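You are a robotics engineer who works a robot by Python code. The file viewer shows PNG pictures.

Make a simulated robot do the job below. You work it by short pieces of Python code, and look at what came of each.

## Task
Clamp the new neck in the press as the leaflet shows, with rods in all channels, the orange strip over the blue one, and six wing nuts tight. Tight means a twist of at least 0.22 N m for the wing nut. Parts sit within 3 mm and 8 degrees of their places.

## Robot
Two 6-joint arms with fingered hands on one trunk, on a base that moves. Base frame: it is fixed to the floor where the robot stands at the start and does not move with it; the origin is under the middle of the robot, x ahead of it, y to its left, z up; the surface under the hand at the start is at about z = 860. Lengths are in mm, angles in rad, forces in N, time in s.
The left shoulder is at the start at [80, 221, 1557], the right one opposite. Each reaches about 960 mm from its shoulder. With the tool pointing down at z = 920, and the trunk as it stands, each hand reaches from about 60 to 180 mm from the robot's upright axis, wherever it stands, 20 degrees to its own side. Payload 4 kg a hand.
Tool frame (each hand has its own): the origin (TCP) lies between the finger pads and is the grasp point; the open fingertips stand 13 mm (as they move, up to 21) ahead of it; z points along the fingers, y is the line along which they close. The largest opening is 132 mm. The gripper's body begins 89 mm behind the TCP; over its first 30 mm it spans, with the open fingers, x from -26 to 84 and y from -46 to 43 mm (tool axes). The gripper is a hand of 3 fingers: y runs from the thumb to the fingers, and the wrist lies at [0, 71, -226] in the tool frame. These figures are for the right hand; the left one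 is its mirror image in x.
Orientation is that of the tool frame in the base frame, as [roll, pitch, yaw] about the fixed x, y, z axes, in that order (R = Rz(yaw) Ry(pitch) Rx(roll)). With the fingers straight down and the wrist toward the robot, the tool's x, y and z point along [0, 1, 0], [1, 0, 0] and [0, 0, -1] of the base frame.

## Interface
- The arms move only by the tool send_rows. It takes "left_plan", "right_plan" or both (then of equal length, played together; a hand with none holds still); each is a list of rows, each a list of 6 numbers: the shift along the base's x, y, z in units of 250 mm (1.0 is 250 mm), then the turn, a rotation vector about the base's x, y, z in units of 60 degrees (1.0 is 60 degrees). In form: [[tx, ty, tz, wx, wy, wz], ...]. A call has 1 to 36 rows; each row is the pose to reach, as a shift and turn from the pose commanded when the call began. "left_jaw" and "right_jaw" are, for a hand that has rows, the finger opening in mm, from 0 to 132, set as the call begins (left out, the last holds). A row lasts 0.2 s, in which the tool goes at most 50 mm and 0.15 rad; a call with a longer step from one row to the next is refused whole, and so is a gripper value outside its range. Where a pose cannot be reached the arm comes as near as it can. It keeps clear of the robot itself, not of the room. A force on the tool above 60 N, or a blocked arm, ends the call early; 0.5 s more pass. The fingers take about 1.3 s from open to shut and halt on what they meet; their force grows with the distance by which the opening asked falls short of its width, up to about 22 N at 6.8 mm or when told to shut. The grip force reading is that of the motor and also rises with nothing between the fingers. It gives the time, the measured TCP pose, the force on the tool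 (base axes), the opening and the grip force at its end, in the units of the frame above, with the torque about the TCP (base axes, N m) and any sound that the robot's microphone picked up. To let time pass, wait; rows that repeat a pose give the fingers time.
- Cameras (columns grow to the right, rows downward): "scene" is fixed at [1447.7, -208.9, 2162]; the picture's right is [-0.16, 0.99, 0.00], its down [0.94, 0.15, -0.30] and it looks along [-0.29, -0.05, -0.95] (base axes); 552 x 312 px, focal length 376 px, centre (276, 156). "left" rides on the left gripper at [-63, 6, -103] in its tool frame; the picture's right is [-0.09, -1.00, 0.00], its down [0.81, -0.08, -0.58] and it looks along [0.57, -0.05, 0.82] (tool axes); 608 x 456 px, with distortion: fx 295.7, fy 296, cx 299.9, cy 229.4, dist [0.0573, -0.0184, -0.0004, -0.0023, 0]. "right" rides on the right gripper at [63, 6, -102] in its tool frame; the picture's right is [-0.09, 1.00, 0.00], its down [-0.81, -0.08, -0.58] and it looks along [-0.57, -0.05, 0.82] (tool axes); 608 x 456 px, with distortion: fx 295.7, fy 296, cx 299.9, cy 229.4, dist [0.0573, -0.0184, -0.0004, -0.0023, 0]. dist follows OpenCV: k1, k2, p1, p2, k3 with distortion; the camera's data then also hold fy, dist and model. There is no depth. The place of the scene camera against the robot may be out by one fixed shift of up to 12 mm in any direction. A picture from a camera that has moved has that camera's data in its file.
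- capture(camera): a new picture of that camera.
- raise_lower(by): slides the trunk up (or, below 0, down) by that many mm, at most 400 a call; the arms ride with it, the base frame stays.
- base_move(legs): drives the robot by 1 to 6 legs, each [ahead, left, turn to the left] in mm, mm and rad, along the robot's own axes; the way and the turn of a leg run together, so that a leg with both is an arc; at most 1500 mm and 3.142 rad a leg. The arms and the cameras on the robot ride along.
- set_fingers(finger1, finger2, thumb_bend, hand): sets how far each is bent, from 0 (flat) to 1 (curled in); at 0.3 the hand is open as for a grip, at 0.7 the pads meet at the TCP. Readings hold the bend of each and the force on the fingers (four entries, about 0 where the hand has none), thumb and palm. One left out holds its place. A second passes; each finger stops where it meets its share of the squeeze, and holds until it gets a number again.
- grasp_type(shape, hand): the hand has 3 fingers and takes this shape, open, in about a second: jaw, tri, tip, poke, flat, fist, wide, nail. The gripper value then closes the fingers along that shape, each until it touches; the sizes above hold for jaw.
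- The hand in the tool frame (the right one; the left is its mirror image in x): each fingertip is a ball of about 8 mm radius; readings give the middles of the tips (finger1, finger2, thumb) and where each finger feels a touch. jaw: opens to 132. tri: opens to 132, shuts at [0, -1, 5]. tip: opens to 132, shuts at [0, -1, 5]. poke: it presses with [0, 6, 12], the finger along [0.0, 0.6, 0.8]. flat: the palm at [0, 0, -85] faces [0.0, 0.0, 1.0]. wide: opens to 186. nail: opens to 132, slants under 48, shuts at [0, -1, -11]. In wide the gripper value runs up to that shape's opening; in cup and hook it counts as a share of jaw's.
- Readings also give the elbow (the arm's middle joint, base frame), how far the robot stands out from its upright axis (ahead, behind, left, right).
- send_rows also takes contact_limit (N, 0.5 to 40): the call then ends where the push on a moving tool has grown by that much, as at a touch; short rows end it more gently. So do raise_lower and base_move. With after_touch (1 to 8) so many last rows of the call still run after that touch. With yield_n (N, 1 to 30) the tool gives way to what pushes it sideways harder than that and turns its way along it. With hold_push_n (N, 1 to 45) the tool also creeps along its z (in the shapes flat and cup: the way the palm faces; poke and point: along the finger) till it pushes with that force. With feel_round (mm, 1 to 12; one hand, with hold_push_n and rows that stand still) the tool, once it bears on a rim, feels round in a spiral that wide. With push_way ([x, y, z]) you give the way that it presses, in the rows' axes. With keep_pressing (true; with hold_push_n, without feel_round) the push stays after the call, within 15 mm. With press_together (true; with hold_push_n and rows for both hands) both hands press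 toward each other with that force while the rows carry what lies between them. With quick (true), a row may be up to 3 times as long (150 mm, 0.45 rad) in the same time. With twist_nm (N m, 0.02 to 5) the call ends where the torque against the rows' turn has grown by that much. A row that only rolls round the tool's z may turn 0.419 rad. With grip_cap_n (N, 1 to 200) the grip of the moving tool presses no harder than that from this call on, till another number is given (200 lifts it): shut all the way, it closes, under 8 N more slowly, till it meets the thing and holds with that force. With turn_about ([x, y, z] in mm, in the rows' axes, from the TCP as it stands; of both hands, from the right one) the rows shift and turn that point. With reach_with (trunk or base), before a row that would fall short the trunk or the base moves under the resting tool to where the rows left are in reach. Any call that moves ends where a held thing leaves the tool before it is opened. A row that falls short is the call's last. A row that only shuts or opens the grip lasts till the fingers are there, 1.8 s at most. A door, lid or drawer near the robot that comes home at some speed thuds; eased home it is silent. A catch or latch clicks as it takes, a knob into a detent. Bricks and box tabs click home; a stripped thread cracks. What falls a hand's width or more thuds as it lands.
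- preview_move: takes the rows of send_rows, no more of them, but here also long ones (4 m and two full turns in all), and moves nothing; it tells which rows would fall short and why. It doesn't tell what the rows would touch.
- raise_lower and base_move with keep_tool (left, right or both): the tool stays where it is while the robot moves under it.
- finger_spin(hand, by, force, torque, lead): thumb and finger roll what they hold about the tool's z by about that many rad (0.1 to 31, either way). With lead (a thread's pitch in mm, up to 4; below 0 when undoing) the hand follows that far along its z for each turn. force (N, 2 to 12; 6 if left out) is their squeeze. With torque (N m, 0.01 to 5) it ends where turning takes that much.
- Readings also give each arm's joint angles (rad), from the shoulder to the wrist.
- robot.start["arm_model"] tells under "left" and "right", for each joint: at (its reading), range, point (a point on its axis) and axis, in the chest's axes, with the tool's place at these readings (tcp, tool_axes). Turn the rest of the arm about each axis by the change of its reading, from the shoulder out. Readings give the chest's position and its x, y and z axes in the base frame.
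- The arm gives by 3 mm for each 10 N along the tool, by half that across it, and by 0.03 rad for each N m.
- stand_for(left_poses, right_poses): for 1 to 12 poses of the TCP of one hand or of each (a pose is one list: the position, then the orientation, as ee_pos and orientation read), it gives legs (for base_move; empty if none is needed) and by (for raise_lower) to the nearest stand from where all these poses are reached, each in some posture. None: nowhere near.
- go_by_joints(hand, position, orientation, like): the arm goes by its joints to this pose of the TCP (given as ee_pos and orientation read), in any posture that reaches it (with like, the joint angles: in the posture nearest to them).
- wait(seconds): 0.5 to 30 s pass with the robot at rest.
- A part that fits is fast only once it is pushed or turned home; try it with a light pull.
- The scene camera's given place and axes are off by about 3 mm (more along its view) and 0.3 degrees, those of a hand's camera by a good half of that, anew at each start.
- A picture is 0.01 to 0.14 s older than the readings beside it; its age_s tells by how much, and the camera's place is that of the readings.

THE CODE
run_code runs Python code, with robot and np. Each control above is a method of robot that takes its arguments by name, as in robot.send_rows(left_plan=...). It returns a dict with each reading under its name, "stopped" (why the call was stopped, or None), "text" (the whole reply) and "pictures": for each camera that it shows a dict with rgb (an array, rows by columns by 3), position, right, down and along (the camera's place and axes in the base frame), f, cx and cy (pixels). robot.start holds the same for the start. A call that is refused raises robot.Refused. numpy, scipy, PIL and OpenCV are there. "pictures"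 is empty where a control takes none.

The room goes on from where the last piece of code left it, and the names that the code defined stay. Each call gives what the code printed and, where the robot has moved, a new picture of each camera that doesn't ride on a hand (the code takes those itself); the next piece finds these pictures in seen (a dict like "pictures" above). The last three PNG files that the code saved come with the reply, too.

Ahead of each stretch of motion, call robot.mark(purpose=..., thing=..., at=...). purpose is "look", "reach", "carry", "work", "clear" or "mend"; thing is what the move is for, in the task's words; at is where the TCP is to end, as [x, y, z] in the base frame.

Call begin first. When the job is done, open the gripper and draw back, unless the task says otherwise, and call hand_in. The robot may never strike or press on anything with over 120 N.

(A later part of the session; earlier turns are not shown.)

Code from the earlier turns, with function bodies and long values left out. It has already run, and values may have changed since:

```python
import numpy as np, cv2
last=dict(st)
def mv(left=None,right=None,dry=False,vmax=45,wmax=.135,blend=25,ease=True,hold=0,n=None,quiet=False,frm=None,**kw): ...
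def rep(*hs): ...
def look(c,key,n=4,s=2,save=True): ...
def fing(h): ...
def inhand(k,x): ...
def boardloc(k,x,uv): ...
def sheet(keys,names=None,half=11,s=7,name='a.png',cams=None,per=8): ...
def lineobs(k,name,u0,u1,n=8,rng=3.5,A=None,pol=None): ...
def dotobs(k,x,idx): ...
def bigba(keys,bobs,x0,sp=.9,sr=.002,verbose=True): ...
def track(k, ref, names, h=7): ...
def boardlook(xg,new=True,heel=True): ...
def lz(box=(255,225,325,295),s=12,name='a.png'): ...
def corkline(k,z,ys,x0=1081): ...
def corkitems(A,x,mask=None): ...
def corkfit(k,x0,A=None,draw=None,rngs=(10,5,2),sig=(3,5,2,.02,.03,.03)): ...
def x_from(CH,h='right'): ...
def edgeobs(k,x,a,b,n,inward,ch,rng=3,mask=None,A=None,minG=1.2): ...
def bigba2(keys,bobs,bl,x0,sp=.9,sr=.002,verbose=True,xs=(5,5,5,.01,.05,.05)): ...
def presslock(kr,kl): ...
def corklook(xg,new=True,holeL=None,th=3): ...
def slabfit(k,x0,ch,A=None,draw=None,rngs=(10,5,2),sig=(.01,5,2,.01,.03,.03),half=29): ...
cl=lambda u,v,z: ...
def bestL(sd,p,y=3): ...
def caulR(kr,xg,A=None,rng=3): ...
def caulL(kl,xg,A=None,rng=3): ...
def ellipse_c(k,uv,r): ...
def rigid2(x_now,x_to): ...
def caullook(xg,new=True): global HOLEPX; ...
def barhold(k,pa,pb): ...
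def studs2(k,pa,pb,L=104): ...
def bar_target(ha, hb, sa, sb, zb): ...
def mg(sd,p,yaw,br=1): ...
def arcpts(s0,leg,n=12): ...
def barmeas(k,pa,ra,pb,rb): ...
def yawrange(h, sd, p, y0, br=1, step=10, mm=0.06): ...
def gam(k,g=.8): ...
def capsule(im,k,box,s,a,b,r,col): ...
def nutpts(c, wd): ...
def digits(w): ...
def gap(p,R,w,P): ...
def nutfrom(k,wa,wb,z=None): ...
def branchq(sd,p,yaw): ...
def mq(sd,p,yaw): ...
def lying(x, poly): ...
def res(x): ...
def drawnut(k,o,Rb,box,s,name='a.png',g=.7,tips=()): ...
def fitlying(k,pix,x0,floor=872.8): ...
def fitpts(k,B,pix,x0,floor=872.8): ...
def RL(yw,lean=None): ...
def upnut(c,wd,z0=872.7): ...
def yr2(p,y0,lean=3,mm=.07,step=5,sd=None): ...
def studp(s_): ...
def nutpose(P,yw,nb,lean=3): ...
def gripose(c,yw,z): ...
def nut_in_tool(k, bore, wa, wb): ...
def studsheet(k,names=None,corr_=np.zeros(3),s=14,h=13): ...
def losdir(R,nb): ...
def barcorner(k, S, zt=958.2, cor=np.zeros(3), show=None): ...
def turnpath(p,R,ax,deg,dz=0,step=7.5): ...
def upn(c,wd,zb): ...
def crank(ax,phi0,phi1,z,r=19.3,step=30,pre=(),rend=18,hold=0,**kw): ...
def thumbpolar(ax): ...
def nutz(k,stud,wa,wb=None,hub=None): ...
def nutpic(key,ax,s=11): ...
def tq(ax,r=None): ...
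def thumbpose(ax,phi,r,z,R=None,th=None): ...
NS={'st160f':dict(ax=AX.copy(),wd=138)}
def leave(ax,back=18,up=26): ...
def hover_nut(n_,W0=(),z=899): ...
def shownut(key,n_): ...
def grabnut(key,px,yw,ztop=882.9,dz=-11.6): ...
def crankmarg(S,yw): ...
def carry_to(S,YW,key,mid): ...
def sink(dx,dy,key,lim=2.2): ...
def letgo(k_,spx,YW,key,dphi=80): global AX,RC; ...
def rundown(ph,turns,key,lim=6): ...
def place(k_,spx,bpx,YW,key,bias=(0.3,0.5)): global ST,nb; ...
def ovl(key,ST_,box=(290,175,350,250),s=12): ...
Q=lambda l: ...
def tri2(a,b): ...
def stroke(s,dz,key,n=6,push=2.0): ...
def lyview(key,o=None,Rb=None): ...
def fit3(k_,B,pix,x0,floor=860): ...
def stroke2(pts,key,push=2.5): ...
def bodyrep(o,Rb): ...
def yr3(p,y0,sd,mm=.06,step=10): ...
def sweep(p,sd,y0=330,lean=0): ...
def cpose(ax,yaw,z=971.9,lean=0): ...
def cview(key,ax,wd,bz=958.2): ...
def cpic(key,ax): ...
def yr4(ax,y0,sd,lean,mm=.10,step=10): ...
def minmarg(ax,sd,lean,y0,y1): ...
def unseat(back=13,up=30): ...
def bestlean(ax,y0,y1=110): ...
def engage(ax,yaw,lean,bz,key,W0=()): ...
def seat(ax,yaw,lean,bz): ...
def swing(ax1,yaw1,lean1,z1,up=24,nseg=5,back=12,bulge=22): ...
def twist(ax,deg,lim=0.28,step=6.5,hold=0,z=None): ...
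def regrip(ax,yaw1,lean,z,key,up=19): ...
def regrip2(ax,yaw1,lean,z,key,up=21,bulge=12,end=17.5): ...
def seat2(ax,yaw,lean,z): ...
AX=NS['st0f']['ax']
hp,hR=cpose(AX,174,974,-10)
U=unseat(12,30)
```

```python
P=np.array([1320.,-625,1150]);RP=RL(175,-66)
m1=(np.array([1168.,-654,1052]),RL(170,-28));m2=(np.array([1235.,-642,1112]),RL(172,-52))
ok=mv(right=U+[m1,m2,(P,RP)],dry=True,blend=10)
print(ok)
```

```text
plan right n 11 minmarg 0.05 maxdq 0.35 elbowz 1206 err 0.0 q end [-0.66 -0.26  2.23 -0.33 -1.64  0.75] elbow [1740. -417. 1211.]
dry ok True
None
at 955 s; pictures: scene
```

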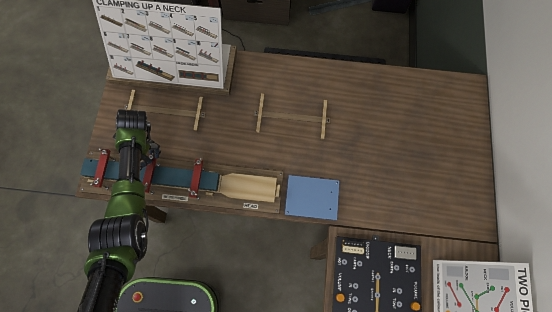

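```python
robot.mark(purpose='clear',thing='wing nut',at=[float(v) for v in P])
mv(right=U,vmax=10,blend=2,quiet=True);rep('right');fing('right')
if last['stopped'] is None:
    mv(right=[m1,m2,(P,RP)],blend=12,right_jaw=80)
look('right','F1',n=6,save=False);look('left','F2',n=6,save=False)
from PIL import Image
Image.fromarray(np.uint8(gam('F1',.8)['rgb'])).resize((1216,912),Image.LANCZOS).save('a.png')
Image.fromarray(np.uint8(gam('F2',.8)['rgb'])).resize((1216,912),Image.LANCZOS).save('b.png')
```

```text
>> ["right joints allow a turn about the tool's z of: [2.443, -3.491]"]
t 956.7 stopped None | stand [1794.8   -671.6     -3.056 1582.8  ]
  right [1150.3 -656.8 1008. ] rd- [ 0.5  0.8 -0.1] yaw 168.02 z [-0.168  0.038] F [-0.5, -0.7, 0.7] T [0.03, -0.03, 0.01] w 10.5 g 0.1 q [-0.24  0.71  0.74  0.27 -1.9   0.56]
  tips [[11.4, 13.5, 5.0], [-11.7, 13.0, 4.7], [0.6, -14.3, 4.4]] ff [0.0, 0.1, 0.0, 0.1, 0.0, 0.0] touch None
  plan right n 10 minmarg 0.05 maxdq 0.24 elbowz 1206 err 0.0 q end [-0.66 -0.26  2.22 -0.33 -1.64  0.75] elbow [1740. -417. 1211.]
  >> ["right joints allow a turn about the tool's z of: [1.745, -4.014]"]
t 959.9 stopped None | stand [1797.9   -670.5     -3.056 1581.5  ]
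  right [1320.9 -624.8 1149.4] rd- [-0.1  0.1 -0.5] yaw 175.41 z [-0.909  0.072] F [0.2, 0.1, 0.5] T [0.02, 0.01, 0.04] w 80.9 g 0.2 q [-0.65 -0.26  2.22 -0.32 -1.64  0.74]
at 960 s; pictures: scene, a.png, b.png
```

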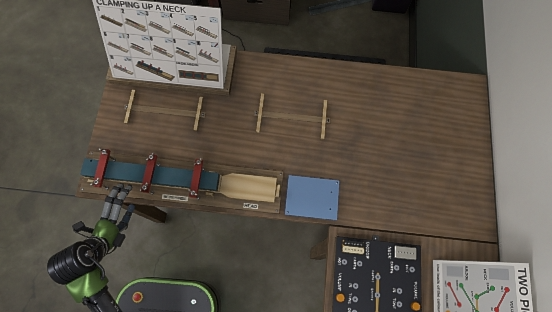

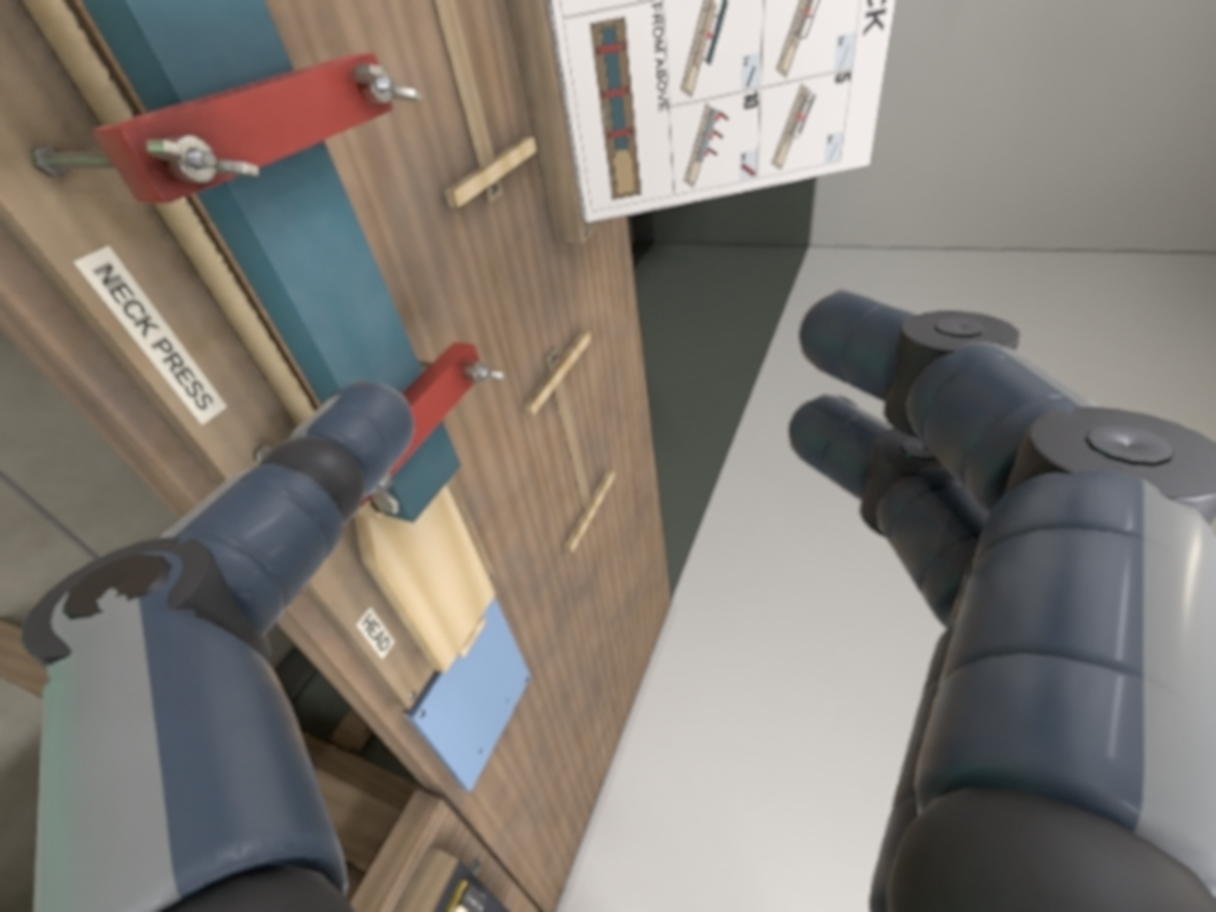

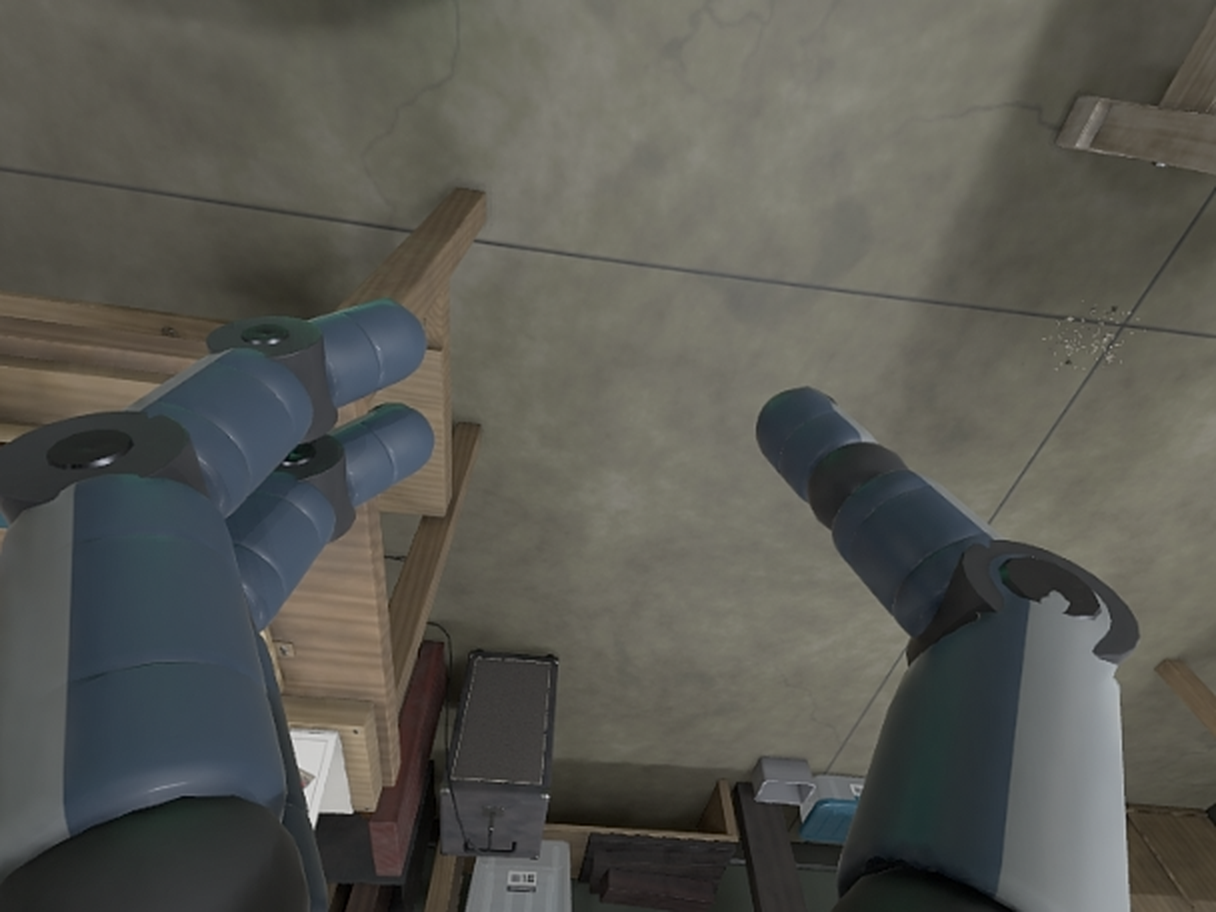

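```python
ims=[robot.capture(camera='scene')['pictures']['scene']['rgb'].astype(float) for _ in range(8)]
im=np.mean(ims,0);im=255*(im/255)**.8
Image.fromarray(np.uint8(im[135:225,70:350])).resize((1400,450),Image.LANCZOS).save('a.png')
s0=robot.start['pictures']['scene']['rgb']
both=np.vstack([255*(s0/255.)**.8,im])
Image.fromarray(np.uint8(both)).resize((1104,1248),Image.LANCZOS).save('b.png')
Image.fromarray(np.uint8(im[0:95,90:235])).resize((1160,760),Image.LANCZOS).save('c.png')
print({k:v.get('tq') for k,v in NS.items()})
```

```text
{'st160f': 0.44, 'st160n': 0.45, 'st0f': 0.42, 'st0n': 0.331, 'st-160n': 0.46, 'st-160f': 0.42}
at 960 s; pictures: a.png, b.png, c.png
```

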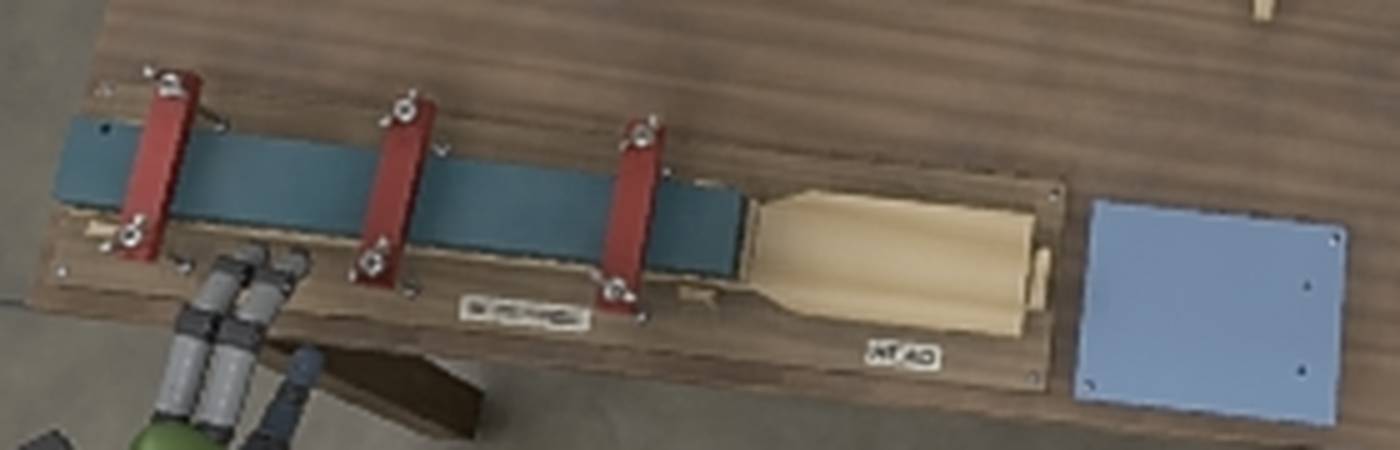

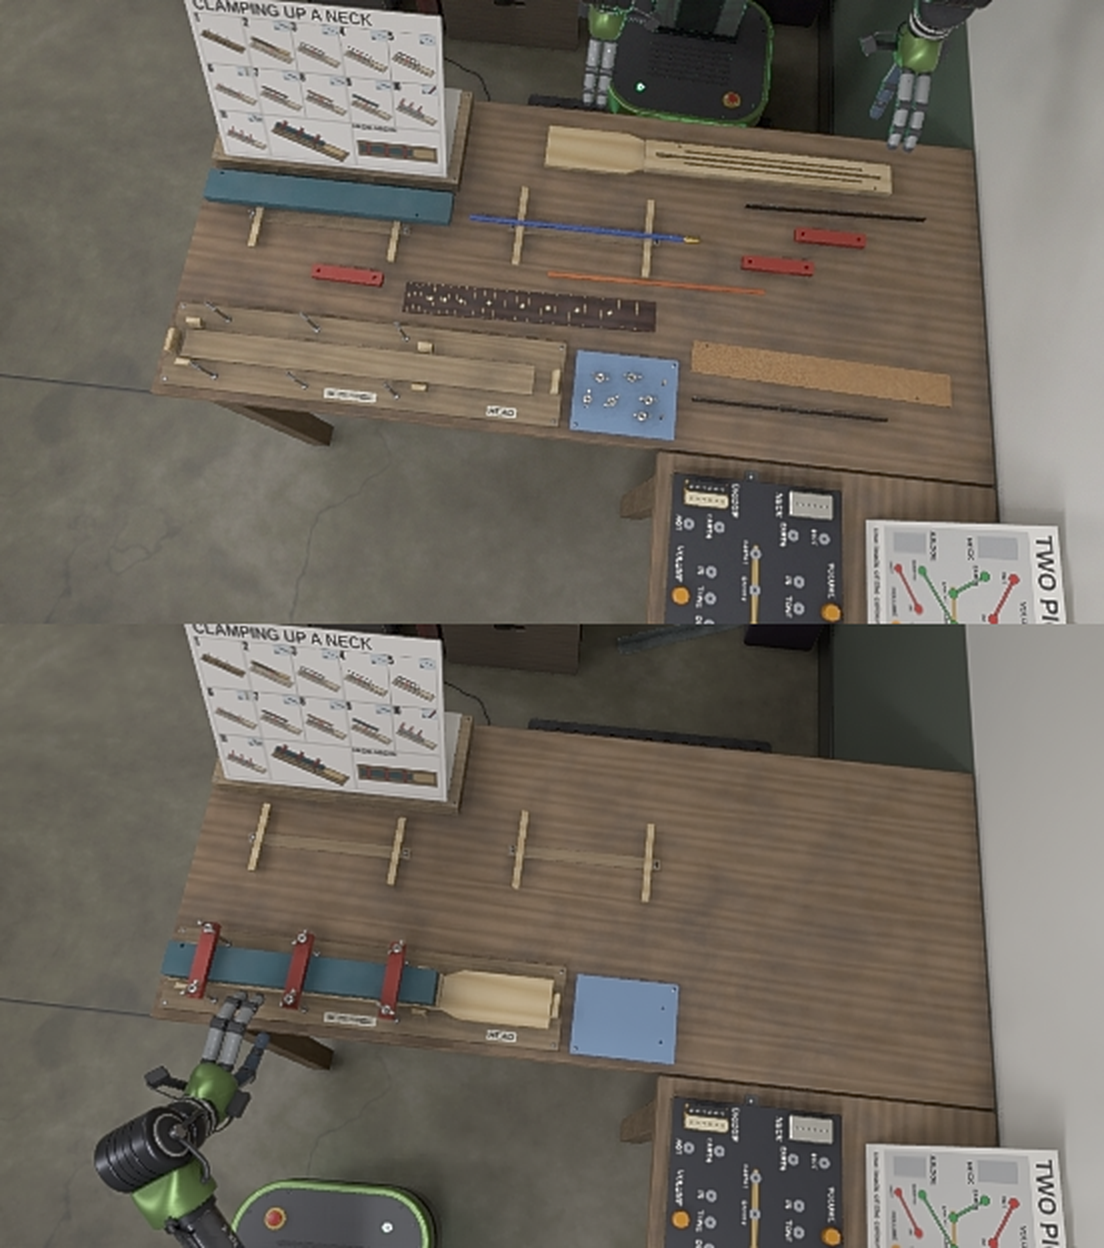

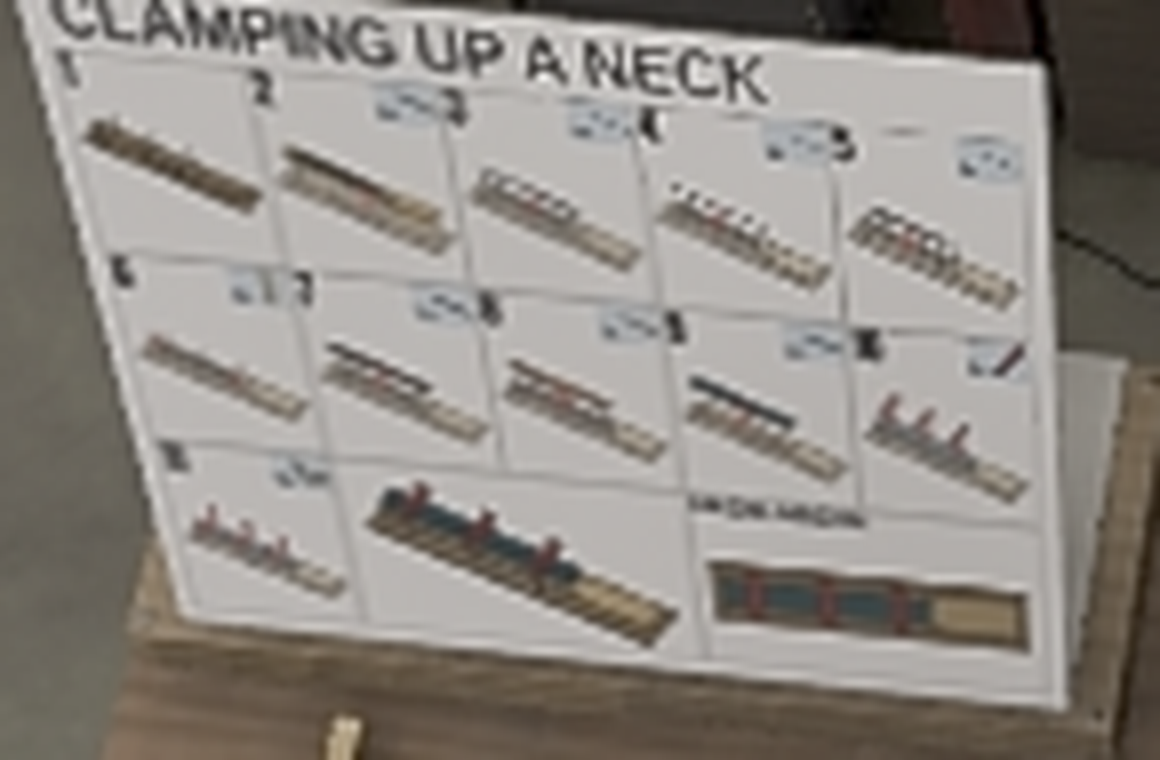

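Request:
hand_in()

```text
Handed in.
```

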